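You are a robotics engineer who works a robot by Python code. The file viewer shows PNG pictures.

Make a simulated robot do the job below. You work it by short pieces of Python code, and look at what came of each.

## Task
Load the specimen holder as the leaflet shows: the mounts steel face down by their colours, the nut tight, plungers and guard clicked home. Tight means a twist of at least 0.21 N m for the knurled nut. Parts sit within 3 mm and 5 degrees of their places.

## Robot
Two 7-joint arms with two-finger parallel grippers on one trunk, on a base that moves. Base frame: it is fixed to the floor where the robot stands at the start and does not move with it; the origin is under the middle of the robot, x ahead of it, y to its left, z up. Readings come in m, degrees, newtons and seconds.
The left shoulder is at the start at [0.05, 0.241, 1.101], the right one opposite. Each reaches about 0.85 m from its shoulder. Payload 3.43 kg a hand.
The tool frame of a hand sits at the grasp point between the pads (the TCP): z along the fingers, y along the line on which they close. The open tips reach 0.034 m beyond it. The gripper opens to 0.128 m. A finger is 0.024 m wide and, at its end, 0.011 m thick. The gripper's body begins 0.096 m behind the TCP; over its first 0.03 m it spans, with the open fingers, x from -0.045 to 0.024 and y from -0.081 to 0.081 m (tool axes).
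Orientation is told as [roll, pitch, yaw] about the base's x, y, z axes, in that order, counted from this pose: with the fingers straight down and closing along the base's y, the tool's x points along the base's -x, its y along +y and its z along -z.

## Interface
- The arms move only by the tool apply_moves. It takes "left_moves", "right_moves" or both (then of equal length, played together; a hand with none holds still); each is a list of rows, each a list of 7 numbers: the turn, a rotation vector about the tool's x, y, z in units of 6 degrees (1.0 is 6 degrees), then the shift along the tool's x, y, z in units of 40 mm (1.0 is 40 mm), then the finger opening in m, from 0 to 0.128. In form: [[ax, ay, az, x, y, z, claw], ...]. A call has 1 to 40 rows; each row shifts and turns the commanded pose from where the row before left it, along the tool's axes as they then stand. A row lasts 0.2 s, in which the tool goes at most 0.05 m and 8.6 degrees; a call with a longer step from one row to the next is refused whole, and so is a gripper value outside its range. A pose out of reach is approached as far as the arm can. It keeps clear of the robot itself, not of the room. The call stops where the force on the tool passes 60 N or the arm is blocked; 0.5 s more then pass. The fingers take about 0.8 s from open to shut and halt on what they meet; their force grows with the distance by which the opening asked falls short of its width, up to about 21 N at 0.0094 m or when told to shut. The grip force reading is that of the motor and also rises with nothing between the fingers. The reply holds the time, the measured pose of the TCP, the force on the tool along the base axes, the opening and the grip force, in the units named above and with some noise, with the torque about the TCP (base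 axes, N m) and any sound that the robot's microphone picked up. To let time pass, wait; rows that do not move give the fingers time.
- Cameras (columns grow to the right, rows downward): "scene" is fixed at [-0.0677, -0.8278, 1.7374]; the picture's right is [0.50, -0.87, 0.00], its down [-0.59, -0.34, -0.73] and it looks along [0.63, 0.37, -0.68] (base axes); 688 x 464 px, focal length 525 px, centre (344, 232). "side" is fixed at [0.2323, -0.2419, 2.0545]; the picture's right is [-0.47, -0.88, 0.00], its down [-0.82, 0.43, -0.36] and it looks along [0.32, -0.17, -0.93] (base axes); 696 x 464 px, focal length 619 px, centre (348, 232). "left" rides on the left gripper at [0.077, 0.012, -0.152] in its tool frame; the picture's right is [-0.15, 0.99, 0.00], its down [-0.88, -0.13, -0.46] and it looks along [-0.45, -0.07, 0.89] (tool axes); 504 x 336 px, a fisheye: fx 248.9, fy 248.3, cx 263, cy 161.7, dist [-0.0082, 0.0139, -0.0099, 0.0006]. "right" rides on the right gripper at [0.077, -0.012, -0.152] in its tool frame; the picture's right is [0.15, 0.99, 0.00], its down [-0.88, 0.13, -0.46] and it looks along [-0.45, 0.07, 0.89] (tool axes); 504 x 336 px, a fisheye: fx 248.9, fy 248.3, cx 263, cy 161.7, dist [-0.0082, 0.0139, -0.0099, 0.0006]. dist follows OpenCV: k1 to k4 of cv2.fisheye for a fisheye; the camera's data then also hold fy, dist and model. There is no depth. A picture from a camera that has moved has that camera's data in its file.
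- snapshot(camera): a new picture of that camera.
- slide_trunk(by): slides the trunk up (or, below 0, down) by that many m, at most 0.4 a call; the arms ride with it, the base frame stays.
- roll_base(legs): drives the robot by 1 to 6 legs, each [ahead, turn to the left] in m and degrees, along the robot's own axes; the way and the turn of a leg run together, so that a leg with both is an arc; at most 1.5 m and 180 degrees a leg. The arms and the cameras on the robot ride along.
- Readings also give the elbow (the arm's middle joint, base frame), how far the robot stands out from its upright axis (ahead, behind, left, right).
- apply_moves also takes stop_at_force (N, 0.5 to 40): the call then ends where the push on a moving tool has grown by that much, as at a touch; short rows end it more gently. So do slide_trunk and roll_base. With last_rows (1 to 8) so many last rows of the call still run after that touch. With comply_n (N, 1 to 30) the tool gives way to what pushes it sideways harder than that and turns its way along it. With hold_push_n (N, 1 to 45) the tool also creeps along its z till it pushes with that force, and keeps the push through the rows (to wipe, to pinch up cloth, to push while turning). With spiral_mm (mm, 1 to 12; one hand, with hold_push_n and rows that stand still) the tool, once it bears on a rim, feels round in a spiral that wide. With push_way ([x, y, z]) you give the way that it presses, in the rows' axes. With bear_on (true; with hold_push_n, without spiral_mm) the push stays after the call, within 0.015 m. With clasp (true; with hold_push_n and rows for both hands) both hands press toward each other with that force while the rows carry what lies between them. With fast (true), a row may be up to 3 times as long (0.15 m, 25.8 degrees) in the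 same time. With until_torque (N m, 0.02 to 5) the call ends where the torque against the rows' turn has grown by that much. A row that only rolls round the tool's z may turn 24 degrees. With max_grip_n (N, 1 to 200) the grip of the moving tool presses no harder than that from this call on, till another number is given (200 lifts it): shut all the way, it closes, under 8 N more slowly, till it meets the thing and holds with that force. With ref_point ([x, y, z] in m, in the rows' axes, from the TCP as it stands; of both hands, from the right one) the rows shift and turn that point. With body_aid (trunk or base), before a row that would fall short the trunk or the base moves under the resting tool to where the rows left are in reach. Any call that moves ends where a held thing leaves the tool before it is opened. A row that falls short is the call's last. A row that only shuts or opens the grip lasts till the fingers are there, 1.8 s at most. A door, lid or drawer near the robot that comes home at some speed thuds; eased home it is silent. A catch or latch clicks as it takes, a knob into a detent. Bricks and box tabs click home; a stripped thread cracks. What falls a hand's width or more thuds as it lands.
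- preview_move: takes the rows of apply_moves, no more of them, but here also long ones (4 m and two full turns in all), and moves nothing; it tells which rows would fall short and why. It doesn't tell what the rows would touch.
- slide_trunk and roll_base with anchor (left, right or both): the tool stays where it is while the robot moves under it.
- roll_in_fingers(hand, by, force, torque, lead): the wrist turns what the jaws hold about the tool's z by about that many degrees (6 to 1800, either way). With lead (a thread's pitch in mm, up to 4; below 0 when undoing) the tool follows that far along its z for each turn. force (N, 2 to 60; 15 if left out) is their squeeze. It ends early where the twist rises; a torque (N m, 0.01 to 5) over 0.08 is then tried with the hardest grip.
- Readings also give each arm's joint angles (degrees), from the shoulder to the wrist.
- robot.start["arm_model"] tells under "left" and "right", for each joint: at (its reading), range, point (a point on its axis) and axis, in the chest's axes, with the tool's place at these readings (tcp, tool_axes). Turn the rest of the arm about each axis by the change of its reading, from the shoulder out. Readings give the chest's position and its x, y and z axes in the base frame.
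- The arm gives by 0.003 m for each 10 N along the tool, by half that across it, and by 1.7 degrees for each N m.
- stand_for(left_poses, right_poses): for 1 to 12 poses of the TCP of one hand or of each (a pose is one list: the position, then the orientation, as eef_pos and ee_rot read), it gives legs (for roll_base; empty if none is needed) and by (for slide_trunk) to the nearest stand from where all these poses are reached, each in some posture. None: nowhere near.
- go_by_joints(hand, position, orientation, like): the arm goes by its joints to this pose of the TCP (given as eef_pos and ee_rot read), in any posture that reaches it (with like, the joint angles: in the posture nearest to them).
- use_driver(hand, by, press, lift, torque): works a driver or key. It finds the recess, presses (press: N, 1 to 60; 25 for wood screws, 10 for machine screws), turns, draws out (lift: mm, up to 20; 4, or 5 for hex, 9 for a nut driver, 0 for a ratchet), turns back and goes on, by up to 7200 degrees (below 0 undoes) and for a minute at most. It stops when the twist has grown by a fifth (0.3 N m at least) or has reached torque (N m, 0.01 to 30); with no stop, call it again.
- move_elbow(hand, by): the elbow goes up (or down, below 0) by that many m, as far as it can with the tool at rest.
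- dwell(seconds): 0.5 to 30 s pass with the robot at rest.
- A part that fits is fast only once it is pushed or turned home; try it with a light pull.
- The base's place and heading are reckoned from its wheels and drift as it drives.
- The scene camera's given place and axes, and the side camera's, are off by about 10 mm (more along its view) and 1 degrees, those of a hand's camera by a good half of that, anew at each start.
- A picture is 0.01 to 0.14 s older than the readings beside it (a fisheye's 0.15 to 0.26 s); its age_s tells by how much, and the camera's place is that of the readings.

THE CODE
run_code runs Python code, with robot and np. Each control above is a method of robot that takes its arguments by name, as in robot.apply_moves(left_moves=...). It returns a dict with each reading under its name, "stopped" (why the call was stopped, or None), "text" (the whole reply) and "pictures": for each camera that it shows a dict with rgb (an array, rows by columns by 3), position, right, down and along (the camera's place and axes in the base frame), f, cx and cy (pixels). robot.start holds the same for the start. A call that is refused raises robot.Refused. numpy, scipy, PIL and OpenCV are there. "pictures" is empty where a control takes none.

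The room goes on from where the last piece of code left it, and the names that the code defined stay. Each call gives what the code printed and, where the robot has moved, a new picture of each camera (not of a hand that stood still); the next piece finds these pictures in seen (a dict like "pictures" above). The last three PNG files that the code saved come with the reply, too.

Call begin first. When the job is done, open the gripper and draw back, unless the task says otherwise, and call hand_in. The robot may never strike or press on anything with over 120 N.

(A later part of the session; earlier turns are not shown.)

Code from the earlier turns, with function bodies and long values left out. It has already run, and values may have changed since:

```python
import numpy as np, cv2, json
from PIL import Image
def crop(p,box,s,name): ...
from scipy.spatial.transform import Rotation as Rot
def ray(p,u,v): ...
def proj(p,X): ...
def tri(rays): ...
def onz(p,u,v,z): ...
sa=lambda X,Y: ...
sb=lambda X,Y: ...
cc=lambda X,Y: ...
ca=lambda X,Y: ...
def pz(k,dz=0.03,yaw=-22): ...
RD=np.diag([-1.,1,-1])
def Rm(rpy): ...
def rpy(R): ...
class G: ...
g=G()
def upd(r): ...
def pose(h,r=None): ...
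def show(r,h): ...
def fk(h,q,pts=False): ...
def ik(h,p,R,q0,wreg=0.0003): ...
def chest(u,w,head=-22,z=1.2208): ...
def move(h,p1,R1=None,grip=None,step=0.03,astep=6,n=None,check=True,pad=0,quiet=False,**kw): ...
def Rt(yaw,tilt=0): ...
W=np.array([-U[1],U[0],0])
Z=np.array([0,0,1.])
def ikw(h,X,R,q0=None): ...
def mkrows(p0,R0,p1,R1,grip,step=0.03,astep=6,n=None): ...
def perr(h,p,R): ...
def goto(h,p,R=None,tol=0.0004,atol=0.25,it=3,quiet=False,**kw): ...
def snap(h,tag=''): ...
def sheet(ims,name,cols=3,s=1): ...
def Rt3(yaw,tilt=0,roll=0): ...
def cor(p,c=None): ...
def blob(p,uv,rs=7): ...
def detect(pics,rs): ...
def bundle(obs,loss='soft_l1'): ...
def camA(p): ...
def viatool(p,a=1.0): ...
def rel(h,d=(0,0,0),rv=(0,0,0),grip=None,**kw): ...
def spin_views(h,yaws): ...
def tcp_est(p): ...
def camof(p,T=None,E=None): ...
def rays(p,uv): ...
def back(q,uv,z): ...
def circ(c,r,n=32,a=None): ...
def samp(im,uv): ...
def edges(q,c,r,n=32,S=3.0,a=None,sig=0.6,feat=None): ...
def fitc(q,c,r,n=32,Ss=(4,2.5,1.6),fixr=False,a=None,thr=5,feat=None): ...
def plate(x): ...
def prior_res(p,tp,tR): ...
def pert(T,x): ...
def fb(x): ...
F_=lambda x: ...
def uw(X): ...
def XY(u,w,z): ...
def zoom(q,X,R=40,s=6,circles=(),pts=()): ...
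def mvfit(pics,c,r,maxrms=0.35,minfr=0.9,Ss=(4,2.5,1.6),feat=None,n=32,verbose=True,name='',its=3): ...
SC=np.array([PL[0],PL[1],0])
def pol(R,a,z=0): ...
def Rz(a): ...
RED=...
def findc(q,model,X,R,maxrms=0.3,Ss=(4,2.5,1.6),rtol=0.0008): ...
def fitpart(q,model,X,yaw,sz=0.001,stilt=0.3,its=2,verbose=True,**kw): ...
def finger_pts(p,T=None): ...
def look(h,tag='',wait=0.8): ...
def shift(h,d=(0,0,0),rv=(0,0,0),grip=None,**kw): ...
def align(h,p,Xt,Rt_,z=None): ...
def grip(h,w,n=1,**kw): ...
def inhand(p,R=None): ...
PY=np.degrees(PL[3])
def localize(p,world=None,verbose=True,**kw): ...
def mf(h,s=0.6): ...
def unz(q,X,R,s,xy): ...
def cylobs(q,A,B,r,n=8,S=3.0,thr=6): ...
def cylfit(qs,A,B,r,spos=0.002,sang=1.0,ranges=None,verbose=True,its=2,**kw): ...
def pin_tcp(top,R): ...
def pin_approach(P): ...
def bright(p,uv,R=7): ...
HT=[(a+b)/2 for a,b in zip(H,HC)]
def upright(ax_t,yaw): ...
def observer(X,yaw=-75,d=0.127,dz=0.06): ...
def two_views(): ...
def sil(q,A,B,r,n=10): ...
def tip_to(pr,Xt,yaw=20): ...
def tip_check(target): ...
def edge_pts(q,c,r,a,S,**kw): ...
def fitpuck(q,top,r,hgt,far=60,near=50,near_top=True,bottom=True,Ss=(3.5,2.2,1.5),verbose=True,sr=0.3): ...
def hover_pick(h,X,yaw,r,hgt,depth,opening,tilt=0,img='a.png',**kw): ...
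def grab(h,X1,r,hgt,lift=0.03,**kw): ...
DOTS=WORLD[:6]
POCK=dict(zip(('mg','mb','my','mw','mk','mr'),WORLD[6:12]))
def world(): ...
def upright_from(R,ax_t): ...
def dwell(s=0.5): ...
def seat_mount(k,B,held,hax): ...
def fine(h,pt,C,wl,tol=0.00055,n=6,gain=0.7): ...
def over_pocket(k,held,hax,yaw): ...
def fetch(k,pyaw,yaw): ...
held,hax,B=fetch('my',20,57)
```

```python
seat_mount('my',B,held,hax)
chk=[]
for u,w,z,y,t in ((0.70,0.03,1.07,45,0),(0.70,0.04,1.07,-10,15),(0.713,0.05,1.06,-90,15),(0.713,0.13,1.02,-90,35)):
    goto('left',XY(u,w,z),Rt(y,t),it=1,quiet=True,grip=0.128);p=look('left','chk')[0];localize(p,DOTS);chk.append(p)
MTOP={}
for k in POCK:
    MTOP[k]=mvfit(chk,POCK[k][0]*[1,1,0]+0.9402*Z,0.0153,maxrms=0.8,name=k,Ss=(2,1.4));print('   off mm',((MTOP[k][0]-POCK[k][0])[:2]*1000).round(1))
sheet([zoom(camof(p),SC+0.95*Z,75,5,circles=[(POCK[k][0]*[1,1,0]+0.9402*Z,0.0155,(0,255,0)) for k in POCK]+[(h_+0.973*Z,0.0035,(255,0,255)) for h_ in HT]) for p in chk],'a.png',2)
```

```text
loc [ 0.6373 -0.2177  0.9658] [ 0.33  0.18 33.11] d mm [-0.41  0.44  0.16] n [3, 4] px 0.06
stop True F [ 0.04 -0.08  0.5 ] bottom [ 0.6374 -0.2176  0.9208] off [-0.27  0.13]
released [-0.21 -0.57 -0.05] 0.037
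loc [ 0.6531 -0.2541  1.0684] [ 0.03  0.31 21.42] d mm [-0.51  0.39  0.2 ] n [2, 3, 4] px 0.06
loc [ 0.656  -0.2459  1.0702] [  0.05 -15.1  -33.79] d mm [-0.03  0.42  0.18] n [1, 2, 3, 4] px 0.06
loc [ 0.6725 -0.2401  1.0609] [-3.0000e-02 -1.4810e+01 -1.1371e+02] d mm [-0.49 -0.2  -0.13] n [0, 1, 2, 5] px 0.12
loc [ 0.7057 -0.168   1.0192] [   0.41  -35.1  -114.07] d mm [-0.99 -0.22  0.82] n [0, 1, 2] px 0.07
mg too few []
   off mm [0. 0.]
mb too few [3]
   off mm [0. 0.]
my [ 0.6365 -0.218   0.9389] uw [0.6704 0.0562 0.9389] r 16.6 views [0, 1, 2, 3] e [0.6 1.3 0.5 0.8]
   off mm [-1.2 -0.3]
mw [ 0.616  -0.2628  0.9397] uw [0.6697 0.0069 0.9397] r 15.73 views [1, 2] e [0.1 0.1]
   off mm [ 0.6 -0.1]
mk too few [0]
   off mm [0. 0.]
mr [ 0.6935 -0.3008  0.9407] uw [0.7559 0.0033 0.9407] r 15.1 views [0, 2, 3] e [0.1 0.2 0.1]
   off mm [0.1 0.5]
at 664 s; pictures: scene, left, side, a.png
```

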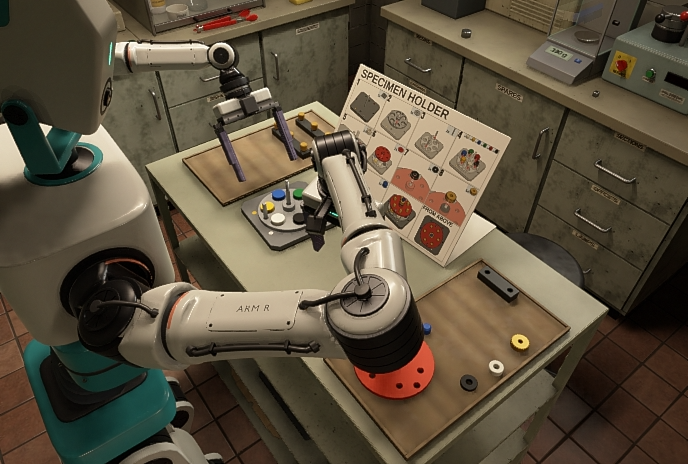

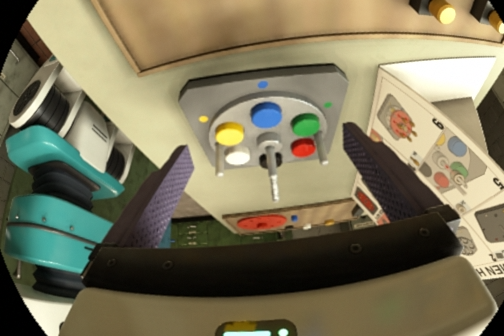

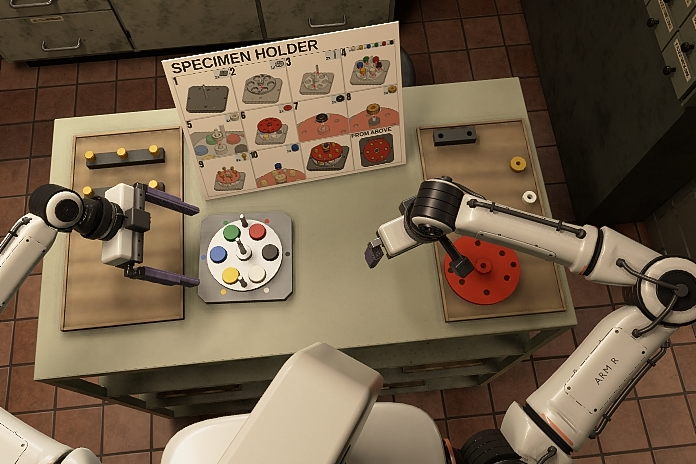

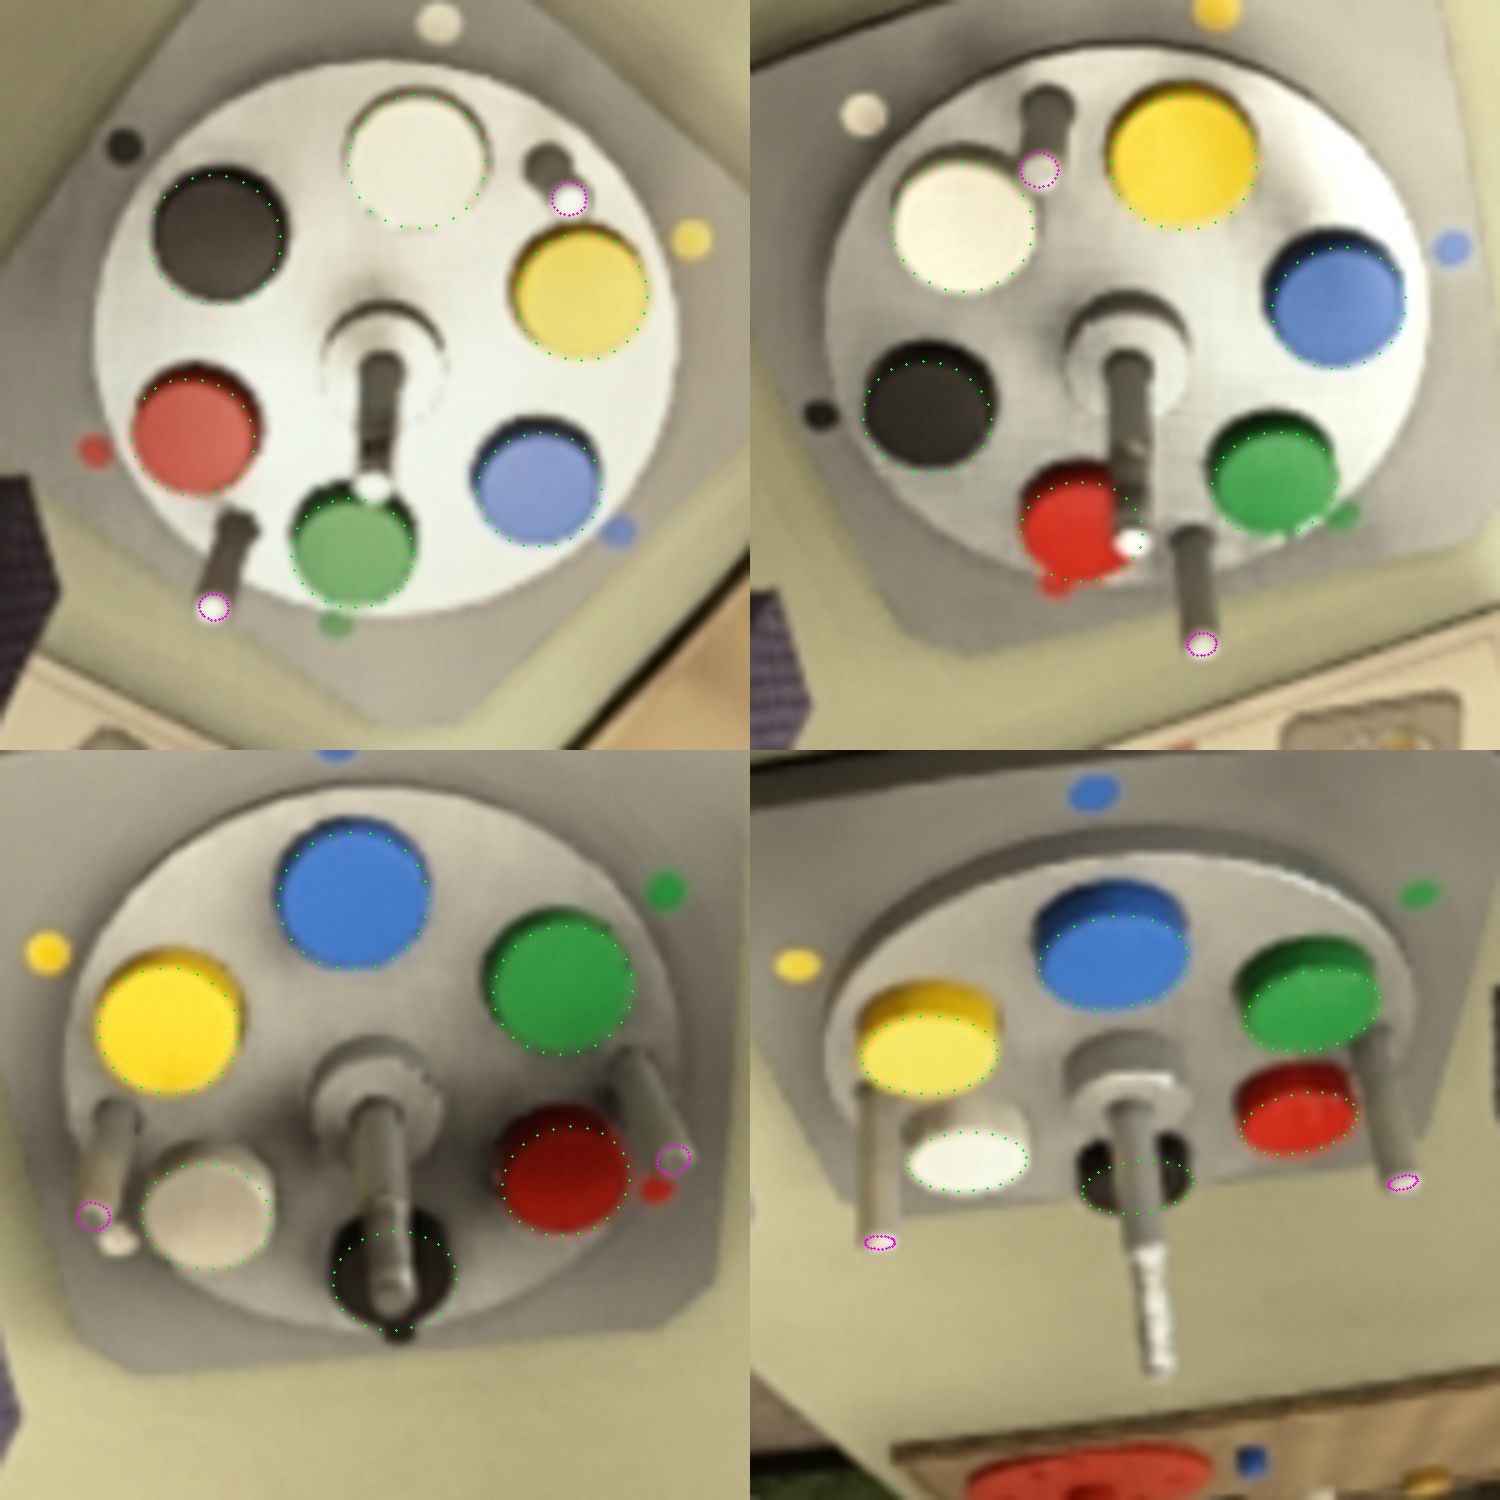

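```python
goto('left',XY(0.713,0.175,1.04),Rt(-90,35),it=1,grip=0.10)
def fitring(q,top,r,hgt,rh,verbose=True,**kw):
    c=fitpuck(q,top,r,hgt,verbose=verbose,**kw);ch,rr,rms,fr=fitc(q,c,rh,Ss=(2.5,1.6))
    if verbose: print('hole',ch.round(4),round(rr*1000,2),round(rms,2),fr)
    return (c+ch)/2 if rms<0.4 and fr>0.85 else c
def hover_pick(h,X,yaw,fit,depth,opening,circles,tilt=0,img='a.png',tol=0.0007):
    R=Rt(yaw,tilt);X=np.array(X,float)
    T=lambda X,dz:X+(dz-depth)*Z-R[:,2]*0.034
    goto(h,T(X,0.06),R,it=1,grip=opening,quiet=True)
    move(h,T(X,depth+0.006),R,step=0.015,quiet=True)
    p,q=look(h);X1=fit(q,X);t=T(X1,0.002);align(h,p,t,R,z=t[2])
    for i in range(5):
        p,q=look(h);X1=fit(q,X1);t=T(X1,0);d=t-p['T'][0];print('left over',(d*1000).round(2))
        if (np.linalg.norm(d[:2])<tol and abs(d[2])<0.0008) or i==4: break
        shift(h,d*0.75,check=False)
    Image.fromarray(zoom(q,X1,40,8,circles=[(X1+dz*Z,r) for dz,r in circles],pts=finger_pts(p))).save(img)
    return p,X1
move('right',XY(0.74,-0.48,1.04),Rt(70,0),quiet=True)
SP=np.array([0.4995,-0.8127,0.9252])
fsp=lambda q,X,**kw:fitring(q,X,0.0129,0.012,0.0053,**kw)
p,X1=hover_pick('right',SP,90,fsp,0.009,0.042,[(0,0.0129),(0,0.0053),(-0.012,0.0129)])
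```

```text
left at [0.7223, -0.1254, 1.04] [-0.5, -35.1, -113.5] err mm [ 0.9 -0.9  0. ] deg [-0.07 -0.42  0.09] it 0 t 666.2 w 0.1001
puck [ 0.5002 -0.8133  0.9252] r 12.75 groups [(15, 0.0), (13, -0.03), (10, 0.04)]
hole [ 0.5003 -0.8133  0.9252] 5.24 0.13 1.0
align [ -0.6    2.67 -13.69] [ 0.1  -0.04 -0.18]
puck [ 0.5    -0.8125  0.9252] r 12.8 groups [(15, -0.02), (13, 0.07), (11, 0.0)]
hole [ 0.5001 -0.8124  0.9252] 5.29 0.12 1.0
left over [ 0.07 -0.35 -2.01]
puck [ 0.4997 -0.8121  0.9252] r 12.84 groups [(15, -0.03), (13, 0.02), (11, -0.05)]
hole [ 0.4998 -0.8118  0.9252] 5.43 0.14 1.0
left over [ 0.73 -0.88 -1.44]
puck [ 0.5005 -0.8111  0.9252] r 10.99 groups [(15, -0.07), (13, -0.13)]
hole [ 0.5    -0.8131  0.9252] 5.27 0.1 1.0
left over [0.17 0.14 0.28]
at 677 s; pictures: scene, right, left, side, a.png
```

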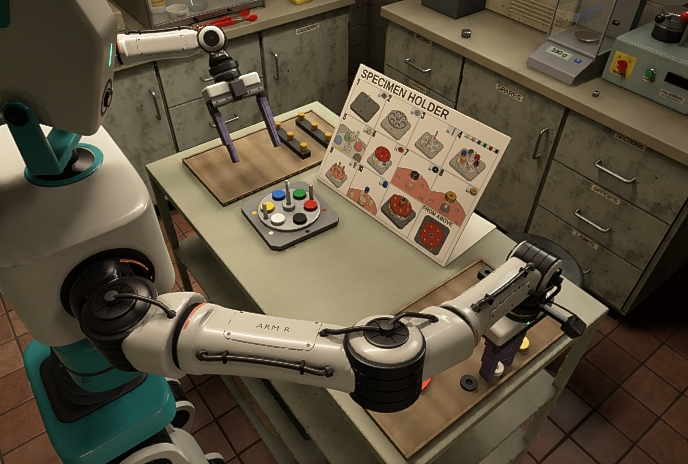

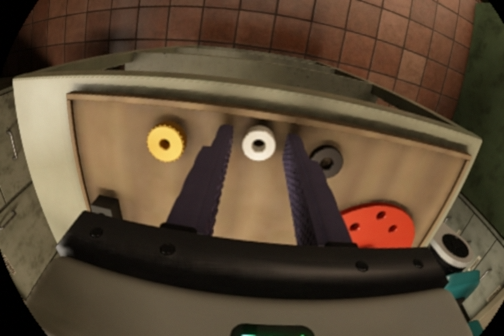

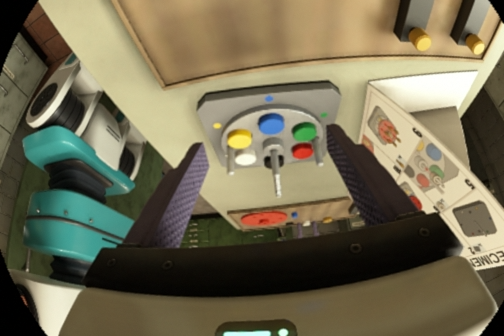

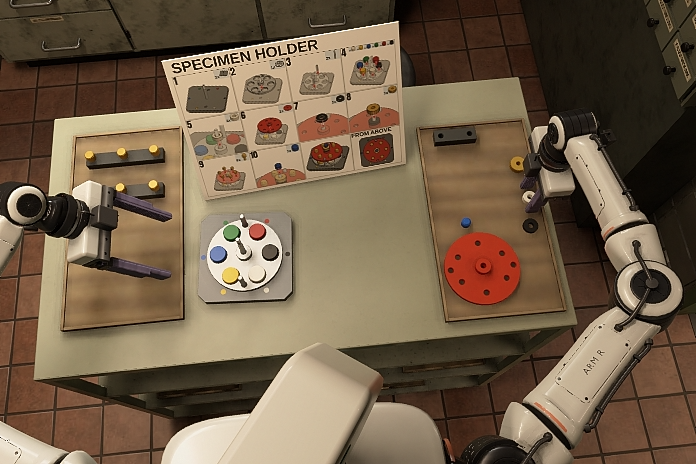

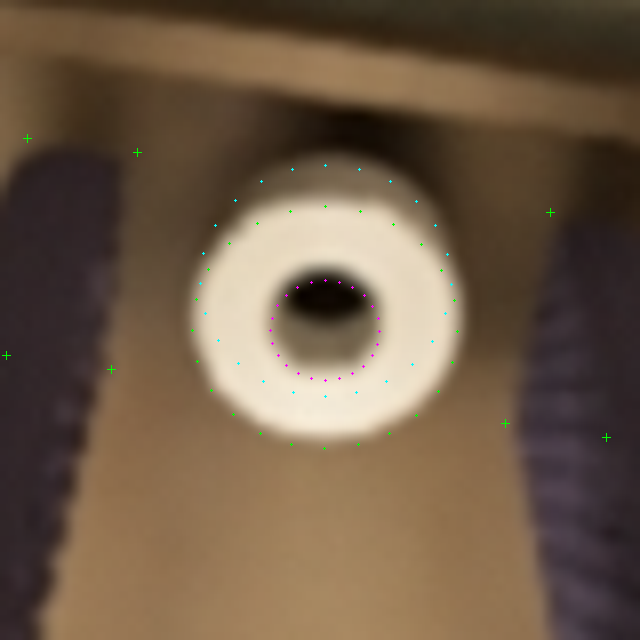

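```python
def ring_in_hand(p,X,rh,r,img=None,hgt=0.012):
    q=camof(p);c,rr,rms,fr=fitc(q,X,rh,Ss=(3.5,2.5,1.6));c2=fitpuck(q,c,r,hgt,far=45,near=40,bottom=False,Ss=(2.5,1.6),sr=0.1)
    print('bore',c.round(4),round(rr*1000,2),round(rms,2),fr)
    if img: Image.fromarray(zoom(q,c,30,10,circles=[(c,rh),(c,r),(c-hgt*Z,r)])).save(img)
    cm=(c+c2)/2 if np.linalg.norm(c-c2)<0.0008 else c
    held=p['T'][1].T@(cm-p['T'][0]);print('held',held.round(4));return held,p['T'][1].T@(-Z)
shift('right',-0.0008*W,check=False)
grip('right',0.0);print(mf('right'),g.last['right_grip_width'])
pg,q=look('right',wait=0);held,hax=ring_in_hand(pg,np.array([0.5,-0.8125,0.9252]),0.0053,0.0129,'b.png')
shift('right',(0,0,0.03),step=0.006);print(mf('right'),g.last['right_grip_width']);shift('right',(0,0,0.08))
STOP=1.0125
def over_stud(held,hax,hgt,yaw,wl):
    R=upright_from(Rt(yaw),hax);bot=held+hgt*hax
    move('right',XY(0.713,-0.2,1.075),R,quiet=True)
    goto('right',SC+(STOP+0.022)*Z-R@bot,R,it=1,quiet=True)
    p,q=look('right');localize(p,wl);t=SC+(STOP+0.005)*Z-R@bot;align('right',p,t,R,z=t[2])
    p,B=fine('right',bot,SC,wl);pl_=look('left',wait=0)[0];localize(pl_,wl)
    sheet([zoom(camof(x),B,40,8,circles=[(B,0.0055),(B+hgt*Z,0.0055),(SC+STOP*Z,0.003)]) for x in (p,pl_)],'a.png',2)
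    return p,B
p,B=over_stud(held,hax,0.012,20,DOTS)
```

```text
[ 0.29 -0.23 -0.02] 0.0247
puck [ 0.5    -0.8133  0.9252] r 12.87 groups [(15, 0.0), (13, -0.06)]
bore [ 0.5    -0.8132  0.9252] 5.26 0.1 1.0
held [-0.     -0.0002  0.0249]
[ 0.17  0.1  -0.15] 0.0247
loc [ 0.6632 -0.2575  1.0719] [ 0.14 -0.02 -3.51] d mm [-0.52  0.13  0.24] n [0, 2, 3, 4] px 0.08
align [  2.08  -1.97 -17.54] [-0.14  0.16 -0.19]
loc [ 0.666 -0.26   1.055] [ 0.03  0.32 -3.89] d mm [-0.05 -0.16 -0.09] n [2, 3, 4] px 0.06
point [ 0.6659 -0.2601  1.0181] off [-0.58  0.45 -0.  ]
point [ 0.6649 -0.2605  1.0184] off [ 0.38  0.84 -0.  ]
point [ 0.6649 -0.2605  1.0184] off [ 0.41  0.82 -0.  ]
point [ 0.6651 -0.2592  1.0182] off [ 0.16 -0.48 -0.  ]
loc [ 0.7218 -0.1264  1.0403] [  -0.49  -35.11 -113.5 ] d mm [-0.08 -0.25  0.36] n [0, 1, 2] px 0.05
at 694 s; pictures: scene, right, side, b.png, a.png
```

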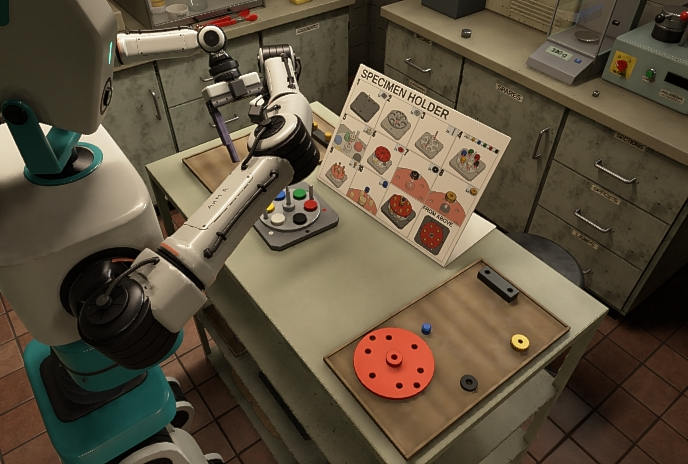

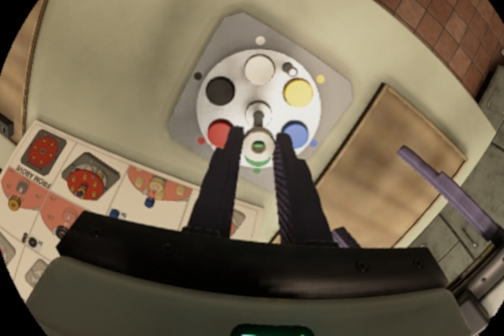

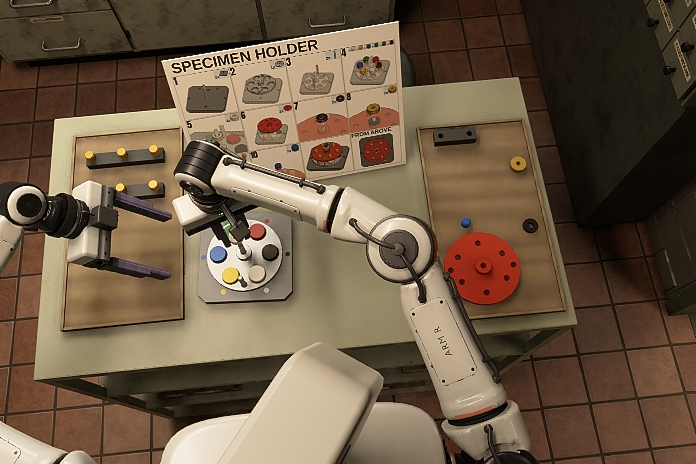

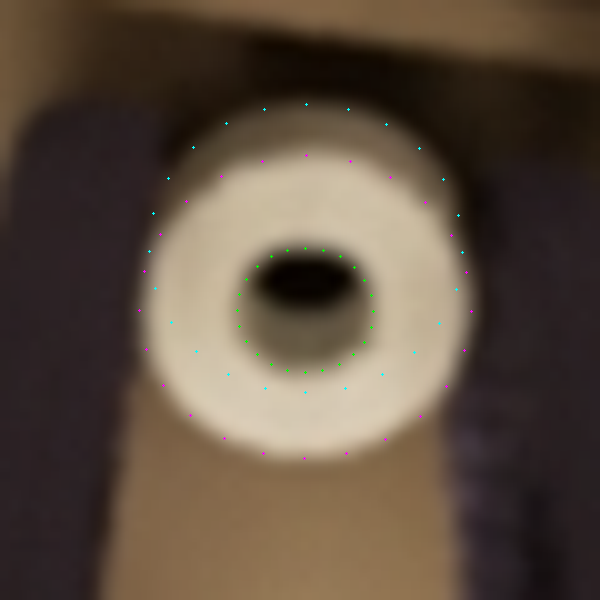

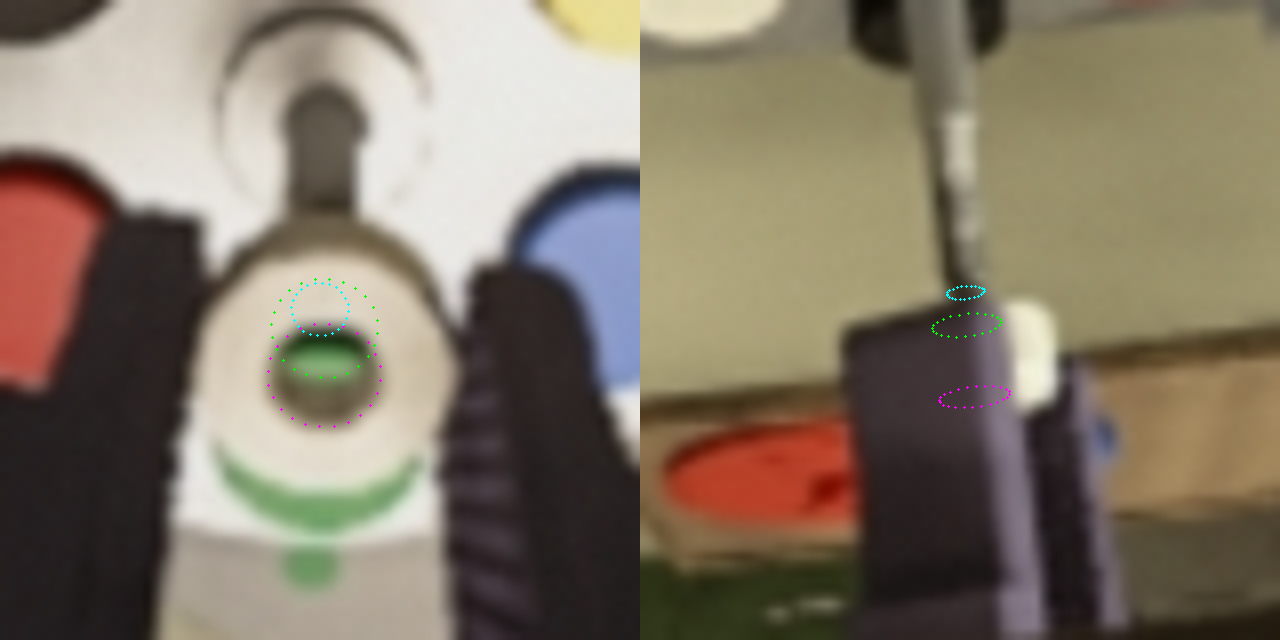

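```python
def where(h,pt,wl,wait=0.5):
    p,q=look(h,wait=wait);localize(p,wl,verbose=False);B=p['T'][0]+p['T'][1]@pt;print('point',B.round(4),'off axis',((B-SC)[:2]*1000).round(2),'F',g.last.get(h+'_mean force'));return p,B
bot=held+0.012*hax
r=shift('right',(0,0,0.992-B[2]),n=16,stop_at_force=4);print(r['stopped']);p,B=where('right',bot,DOTS)
if not r['stopped']:
    p,B=fine('right',bot,SC,DOTS,tol=0.0005)
    r=shift('right',(0,0,0.9405-B[2]),n=34,stop_at_force=5);print(r['stopped']);p,B=where('right',bot,DOTS)
```

```text
None
point [ 0.6661 -0.2585  0.9915] off axis [0.81 1.17] F [-0.11, -0.36, -0.01]
loc [ 0.6664 -0.2585  1.0286] [-0.04  0.33 -3.94] d mm [-0.44 -0.61 -0.04] n [2, 3, 4, 5] px 0.06
point [ 0.6662 -0.2587  0.9917] off [-0.93 -0.99 -0.  ]
point [ 0.6653 -0.2593  0.9918] off [ 0.   -0.44 -0.  ]
stopped in row 34 (right hand): the force on the tool changed by as much as was asked; the commanded pose now lies on the row's line, as far along as the tool got
point [ 0.6649 -0.2594  0.9452] off axis [-0.44  0.29] F [0.56, -0.18, 0.05]
at 708 s; pictures: scene, right, side
```

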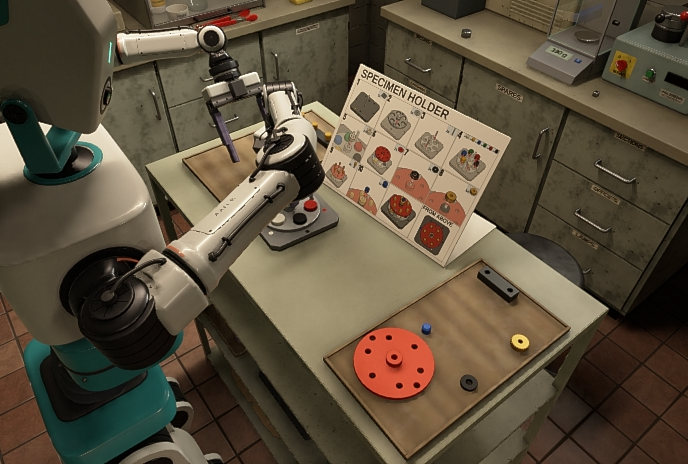

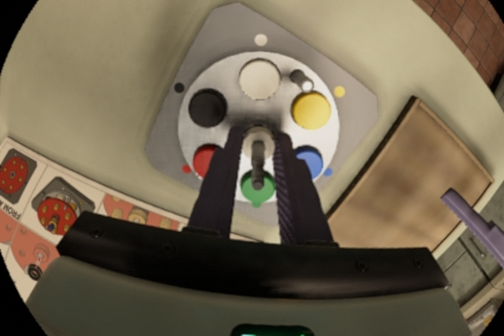

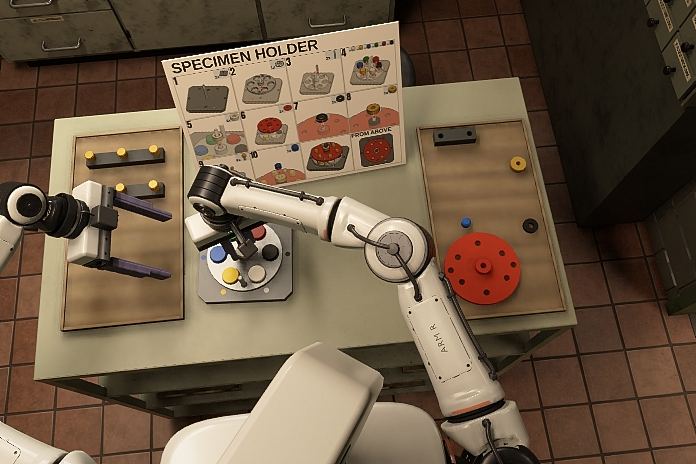

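```python
grip('right',0.04);print(mf('right'))
shift('right',(0,0,0.02),step=0.006);shift('right',(0,0,0.07),step=0.02)
pl_=look('left')[0];localize(pl_,DOTS)
Image.fromarray(zoom(camof(pl_),SC+0.965*Z,45,9,circles=[(SC+0.944*Z,0.015),(SC+0.9563*Z,0.013),(SC+0.981*Z,0.005),(SC+STOP*Z,0.003)])).save('b.png')
move('right',XY(0.68,-0.3,1.06),Rt(0),quiet=True)
RX=np.array([0.4217,-0.6486,0.9203])
def fred(q,X):
    Xf,yaw,R,ob=fitpart(q,RED,X-0.0123*Z,-23.6,sz=0.0005,stilt=0.1,maxrms=0.45);return Xf*[1,1,0]+X[2]*Z
p,X1=hover_pick('right',RX+0.0123*Z,0,fred,0.0110,0.046,[(0,0.015),(0,0.0055)])
```

```text
[-0.21  0.   -0.11]
loc [ 0.7218 -0.1264  1.0404] [  -0.49  -35.12 -113.51] d mm [-0.11 -0.26  0.36] n [0, 1, 2] px 0.05
fit [ 0.4216 -0.649   0.9204] tilt [0.05 0.03] yaw -23.58 n [0, 2, 3, 4, 6, 7, 8] px 0.1
align [  1.25   0.93 -15.41] [0.2  0.18 0.1 ]
fit [ 0.4223 -0.649   0.9209] tilt [0.04 0.02] yaw -23.61 n [0, 2, 3, 4, 6, 7, 8] px 0.07
left over [ 0.49  0.68 -2.62]
fit [ 0.4215 -0.6489  0.9209] tilt [ 0.1  -0.03] yaw -23.61 n [0, 2, 3, 4, 6, 7, 8] px 0.11
left over [ 0.81 -0.22 -1.07]
fit [ 0.4214 -0.649   0.9212] tilt [ 0.08 -0.01] yaw -23.6 n [0, 2, 3, 4, 6, 7, 8] px 0.06
left over [-0.21 -0.04 -0.08]
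at 724 s; pictures: scene, right, side, b.png, a.png
```

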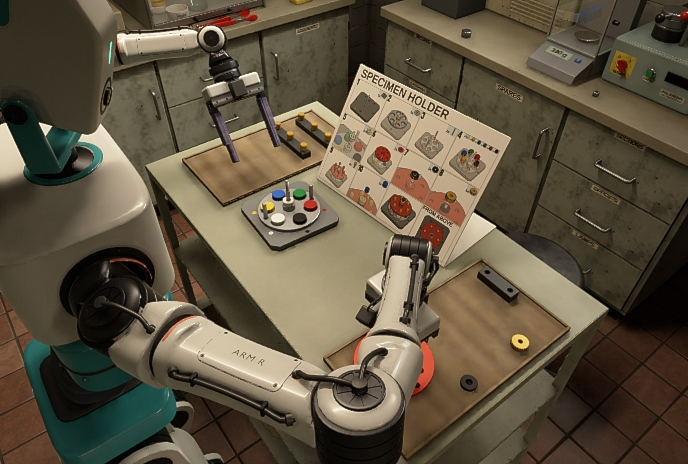

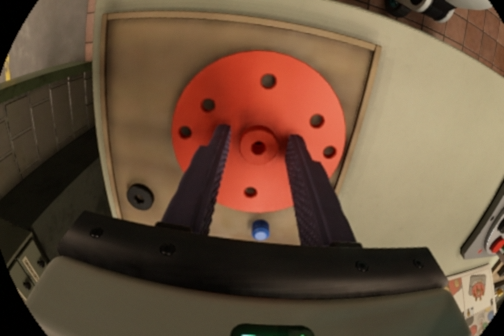

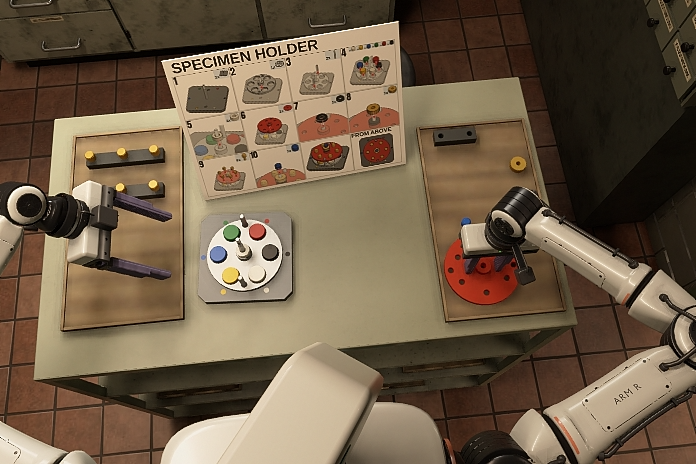

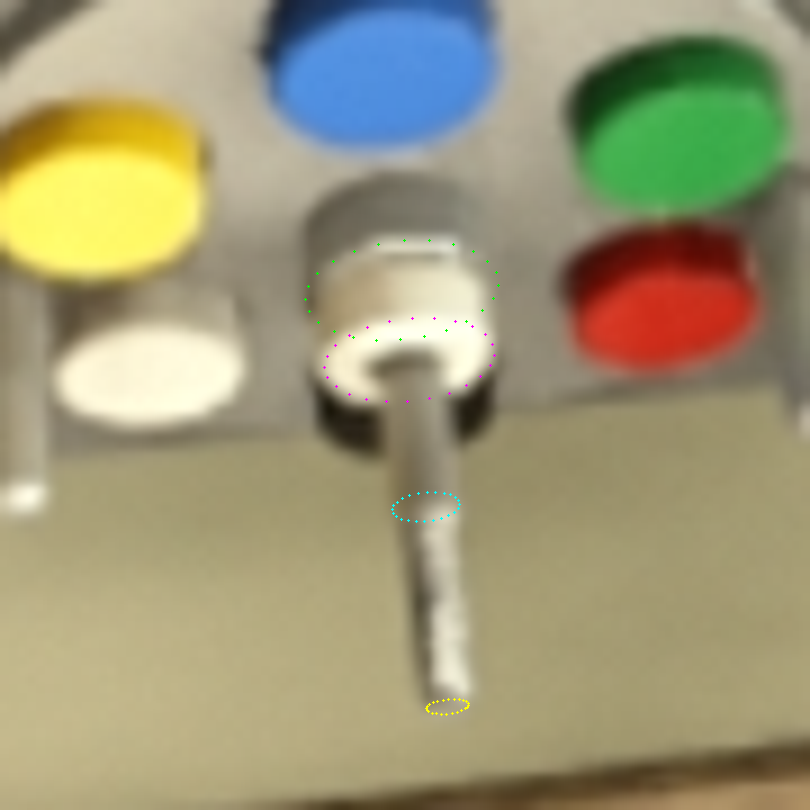

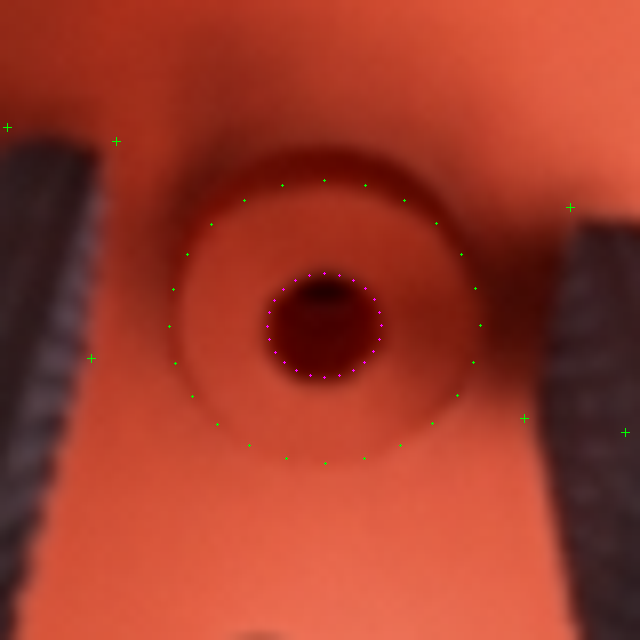

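```python
STOP=1.0108
grip('right',0.0);print(mf('right'),g.last['right_grip_width'])
shift('right',(0,0,0.02),step=0.004);print(mf('right'),g.last['right_moment'])
p,q=look('right',wait=0)
Xh,yaw,Rh,ob=fitpart(inhand(p),RED,[0,0,-0.035],-23.6,sz=0.003,stilt=1,maxrms=0.45);print(rpy(p['T'][1]))
red_t=p['T'][1].T@Xh;red_R=p['T'][1].T@Rh;print(red_t,Rot.from_matrix(red_R@RD).as_euler('xyz',degrees=True))
RYAW=PY+90+0.05
Rtool=Rz(RYAW)@red_R.T;print(rpy(Rtool))
move('right',XY(0.66,-0.40,1.02),step=0.01,quiet=True)
move('right',XY(0.70,-0.14,1.07),Rtool,step=0.012,astep=4,quiet=True)
rbot=red_t+red_R@[0,0,-0.0075]
goto('right',SC+(STOP+0.016)*Z-Rtool@rbot,Rtool,it=1,step=0.012)
p,q=look('right');localize(p,DOTS);q=camof(p)
X,yaw,R,ob=fitpart(q,RED,p['T'][0]+p['T'][1]@red_t,RYAW,sz=0.003,stilt=1,maxrms=0.45);print(p['T'][1].T@(X-p['T'][0]),Rot.from_matrix(p['T'][1].T@R@RD).as_euler('xyz',degrees=True))
Image.fromarray(zoom(q,X,115,5,circles=[(X+R@c,r) for c,r in RED]+[(c,r,(255,255,255)) for c,r in DOTS])).save('a.png')
```

```text
[-0.26 -0.12 -0.19] 0.0294
[-0.23 -0.24 -3.42] [0.01, 0.0, -0.01]
fit [-0.0002  0.0002 -0.0341] tilt [0.22 0.28] yaw -23.49 n [0, 2, 3, 6, 7, 8] px 0.12
[  0.23181308   0.10485267 -23.75868536]
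[ 2.32512959e-04 -8.54440322e-05  3.41247789e-02] [ 0.139268    0.2435522  -0.26602933]
[ 0.14039858 -0.24290222 63.21297836]
right at [0.6641, -0.2589, 1.0671] [0.1, -0.5, 63.3] err mm [ 1.2 -0.7  1.3] deg [-0.21  0.15 -0.09] it 0 t 738.2 w 0.0294
loc [ 0.6626 -0.2591  1.0673] [ 0.11 -0.48 63.12] d mm [-0.97  0.19  0.05] n [4] px 0.06
fit [ 0.6625 -0.2598  1.0339] tilt [0.25 0.33] yaw 63.91 n [3, 4, 7, 8] px 0.12
[ 0.00092901 -0.00029735  0.03345668] [-0.30198646  0.40877757 -0.78776389]
at 739 s; pictures: scene, right, side, a.png
```

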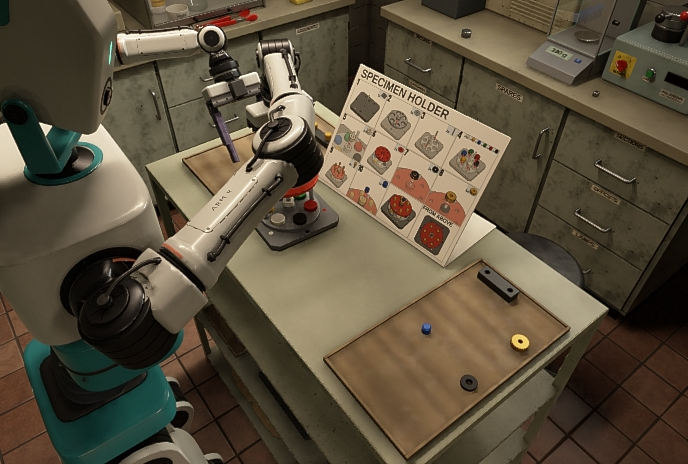

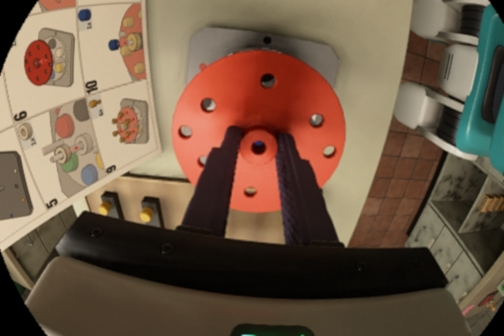

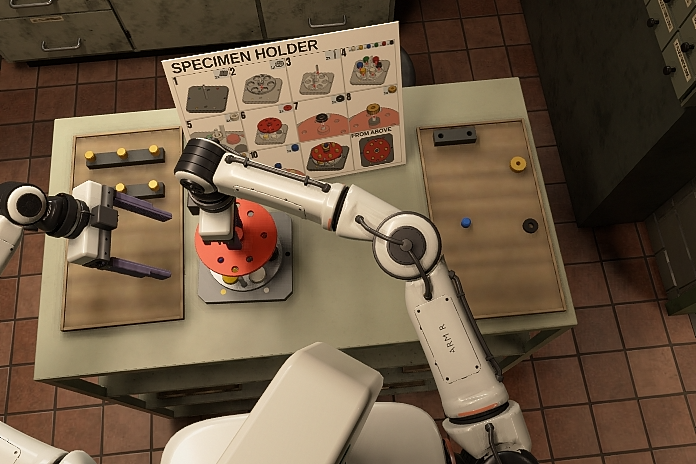

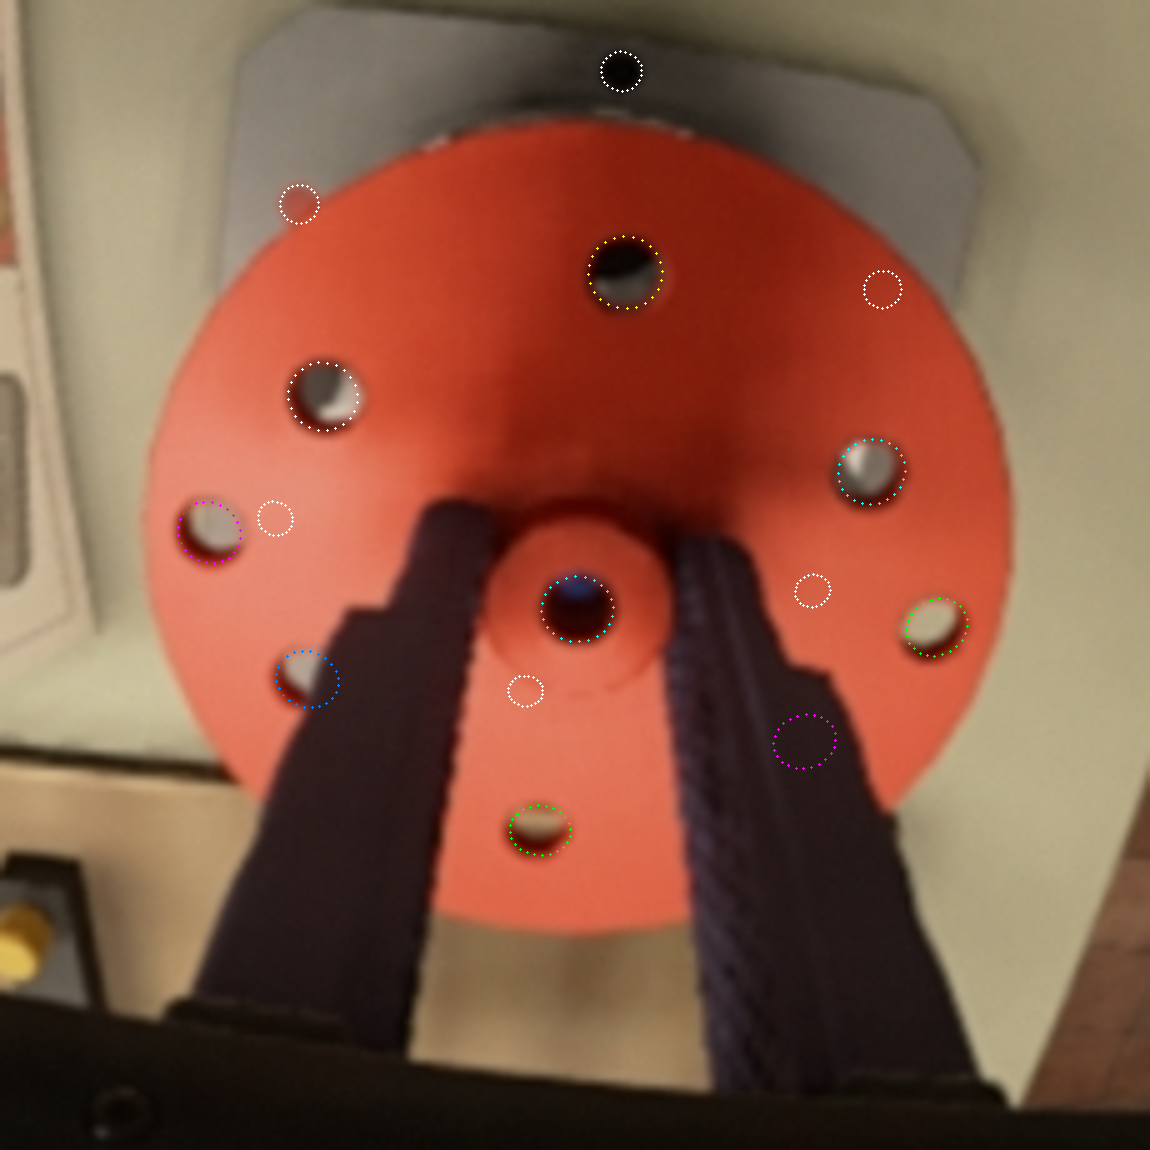

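```python
def findc(q,model,X,R,maxrms=0.3,Ss=(4,2.5,1.6),rtol=0.0008,feat=None):
    out=[]
    for j,(c,r) in enumerate(model):
        cw=X+R@c;uv=proj(q,cw)
        if not(5<uv[0]<499 and 5<uv[1]<250): continue
        c2,r2,rms,fr=fitc(q,cw,r,32,Ss,feat=feat)
        if rms<maxrms and fr>0.9 and abs(r2-r)<rtol: out.append((j,proj(q,c2)))
    return out
notred=lambda im:-(im[...,0]-im[...,1])
pred=[x for x in g.pics if x['cam']=='right'][-2]
for x,y0 in ((pred,-23.6),(p,RYAW)):
    X,yaw,R,ob=fitpart(camof(x),RED,x['T'][0]+x['T'][1]@red_t,y0,sz=0.001,stilt=0.3,maxrms=0.45,feat=notred);print(x['T'][1].T@(X-x['T'][0]),Rot.from_matrix(x['T'][1].T@R@RD).as_euler('xyz',degrees=True))
t=SC+(STOP+0.005)*Z-Rtool@rbot;align('right',p,t,Rtool,z=t[2])
p,B=fine('right',rbot,SC,DOTS);print(rpy(p['T'][1]))
r=shift('right',(0,0,0.992-B[2]),n=16,stop_at_force=4);print(r['stopped']);p,B=where('right',rbot,DOTS)
if not r['stopped']:
    t=SC+0.990*Z-Rtool@rbot;align('right',p,t,Rtool,z=t[2])
    p,B=fine('right',rbot,SC,DOTS,tol=0.0005)
    r=shift('right',(0,0,0.977-B[2]),n=12,stop_at_force=5);print(r['stopped']);p,B=where('right',rbot,DOTS);print(rpy(p['T'][1]),rpy(Rtool))
pl_=look('left',wait=0)[0];localize(pl_,DOTS)
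X=p['T'][0]+p['T'][1]@red_t;R=p['T'][1]@red_R
sheet([zoom(camof(x),X,100 if x is p else 75,4 if x is p else 5,circles=[(X+R@c,r,(0,255,0)) for c,r in RED]+[(h_+0.973*Z,0.0035,(255,0,255)) for h_ in HT]) for x in (p,pl_)],'a.png',2)
```

```text
too few 1
[ 2.32512959e-04 -8.54440322e-05  3.41247789e-02] [ 0.23210297 -0.10420939 -0.15910855]
fit [ 0.6628 -0.2592  1.0312] tilt [0.2  0.13] yaw 63.39 n [2, 3, 4, 6, 7, 8] px 0.21
[ 0.00025407 -0.00027672  0.03617944] [-0.09831208  0.36051855 -0.26934227]
align [ 2.77 -0.49 -9.92] [-0.2   0.13  0.1 ]
loc [ 0.6664 -0.2587  1.0576] [4.000e-01 6.000e-02 6.354e+01] d mm [-0.18 -0.11 -0.03] n [4] px 0.01
point [ 0.6661 -0.2589  1.016 ] off [-0.79 -0.8  -0.  ]
point [ 0.6656 -0.2595  1.0166] off [-0.26 -0.15 -0.  ]
[4.18939111e-01 3.02777204e-02 6.35916290e+01]
None
point [ 0.6665 -0.2604  0.9924] off axis [ 1.21 -0.69] F [-0.1, 0.14, -3.36]
align [-1.46  0.58 -2.38] [ 0.15 -0.35 -0.37]
loc [ 0.665  -0.2599  1.0318] [ 0.28 -0.45 63.06] d mm [ 0.19 -0.87 -0.09] n [4] px 0.04
point [ 0.665  -0.2598  0.9901] off [ 0.34  0.08 -0.  ]
None
point [ 0.6647 -0.2594  0.9774] off axis [-0.6   0.25] F [2.3, -0.09, -2.47]
[-0.07198206 -0.5281314  63.030844  ] [ 0.14039858 -0.24290222 63.21297836]
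loc [ 0.7222 -0.1266  1.0399] [  -0.51  -35.12 -113.5 ] d mm [-0.3  -0.11  0.24] n [0, 2] px 0.03
at 750 s; pictures: scene, right, side, a.png
```

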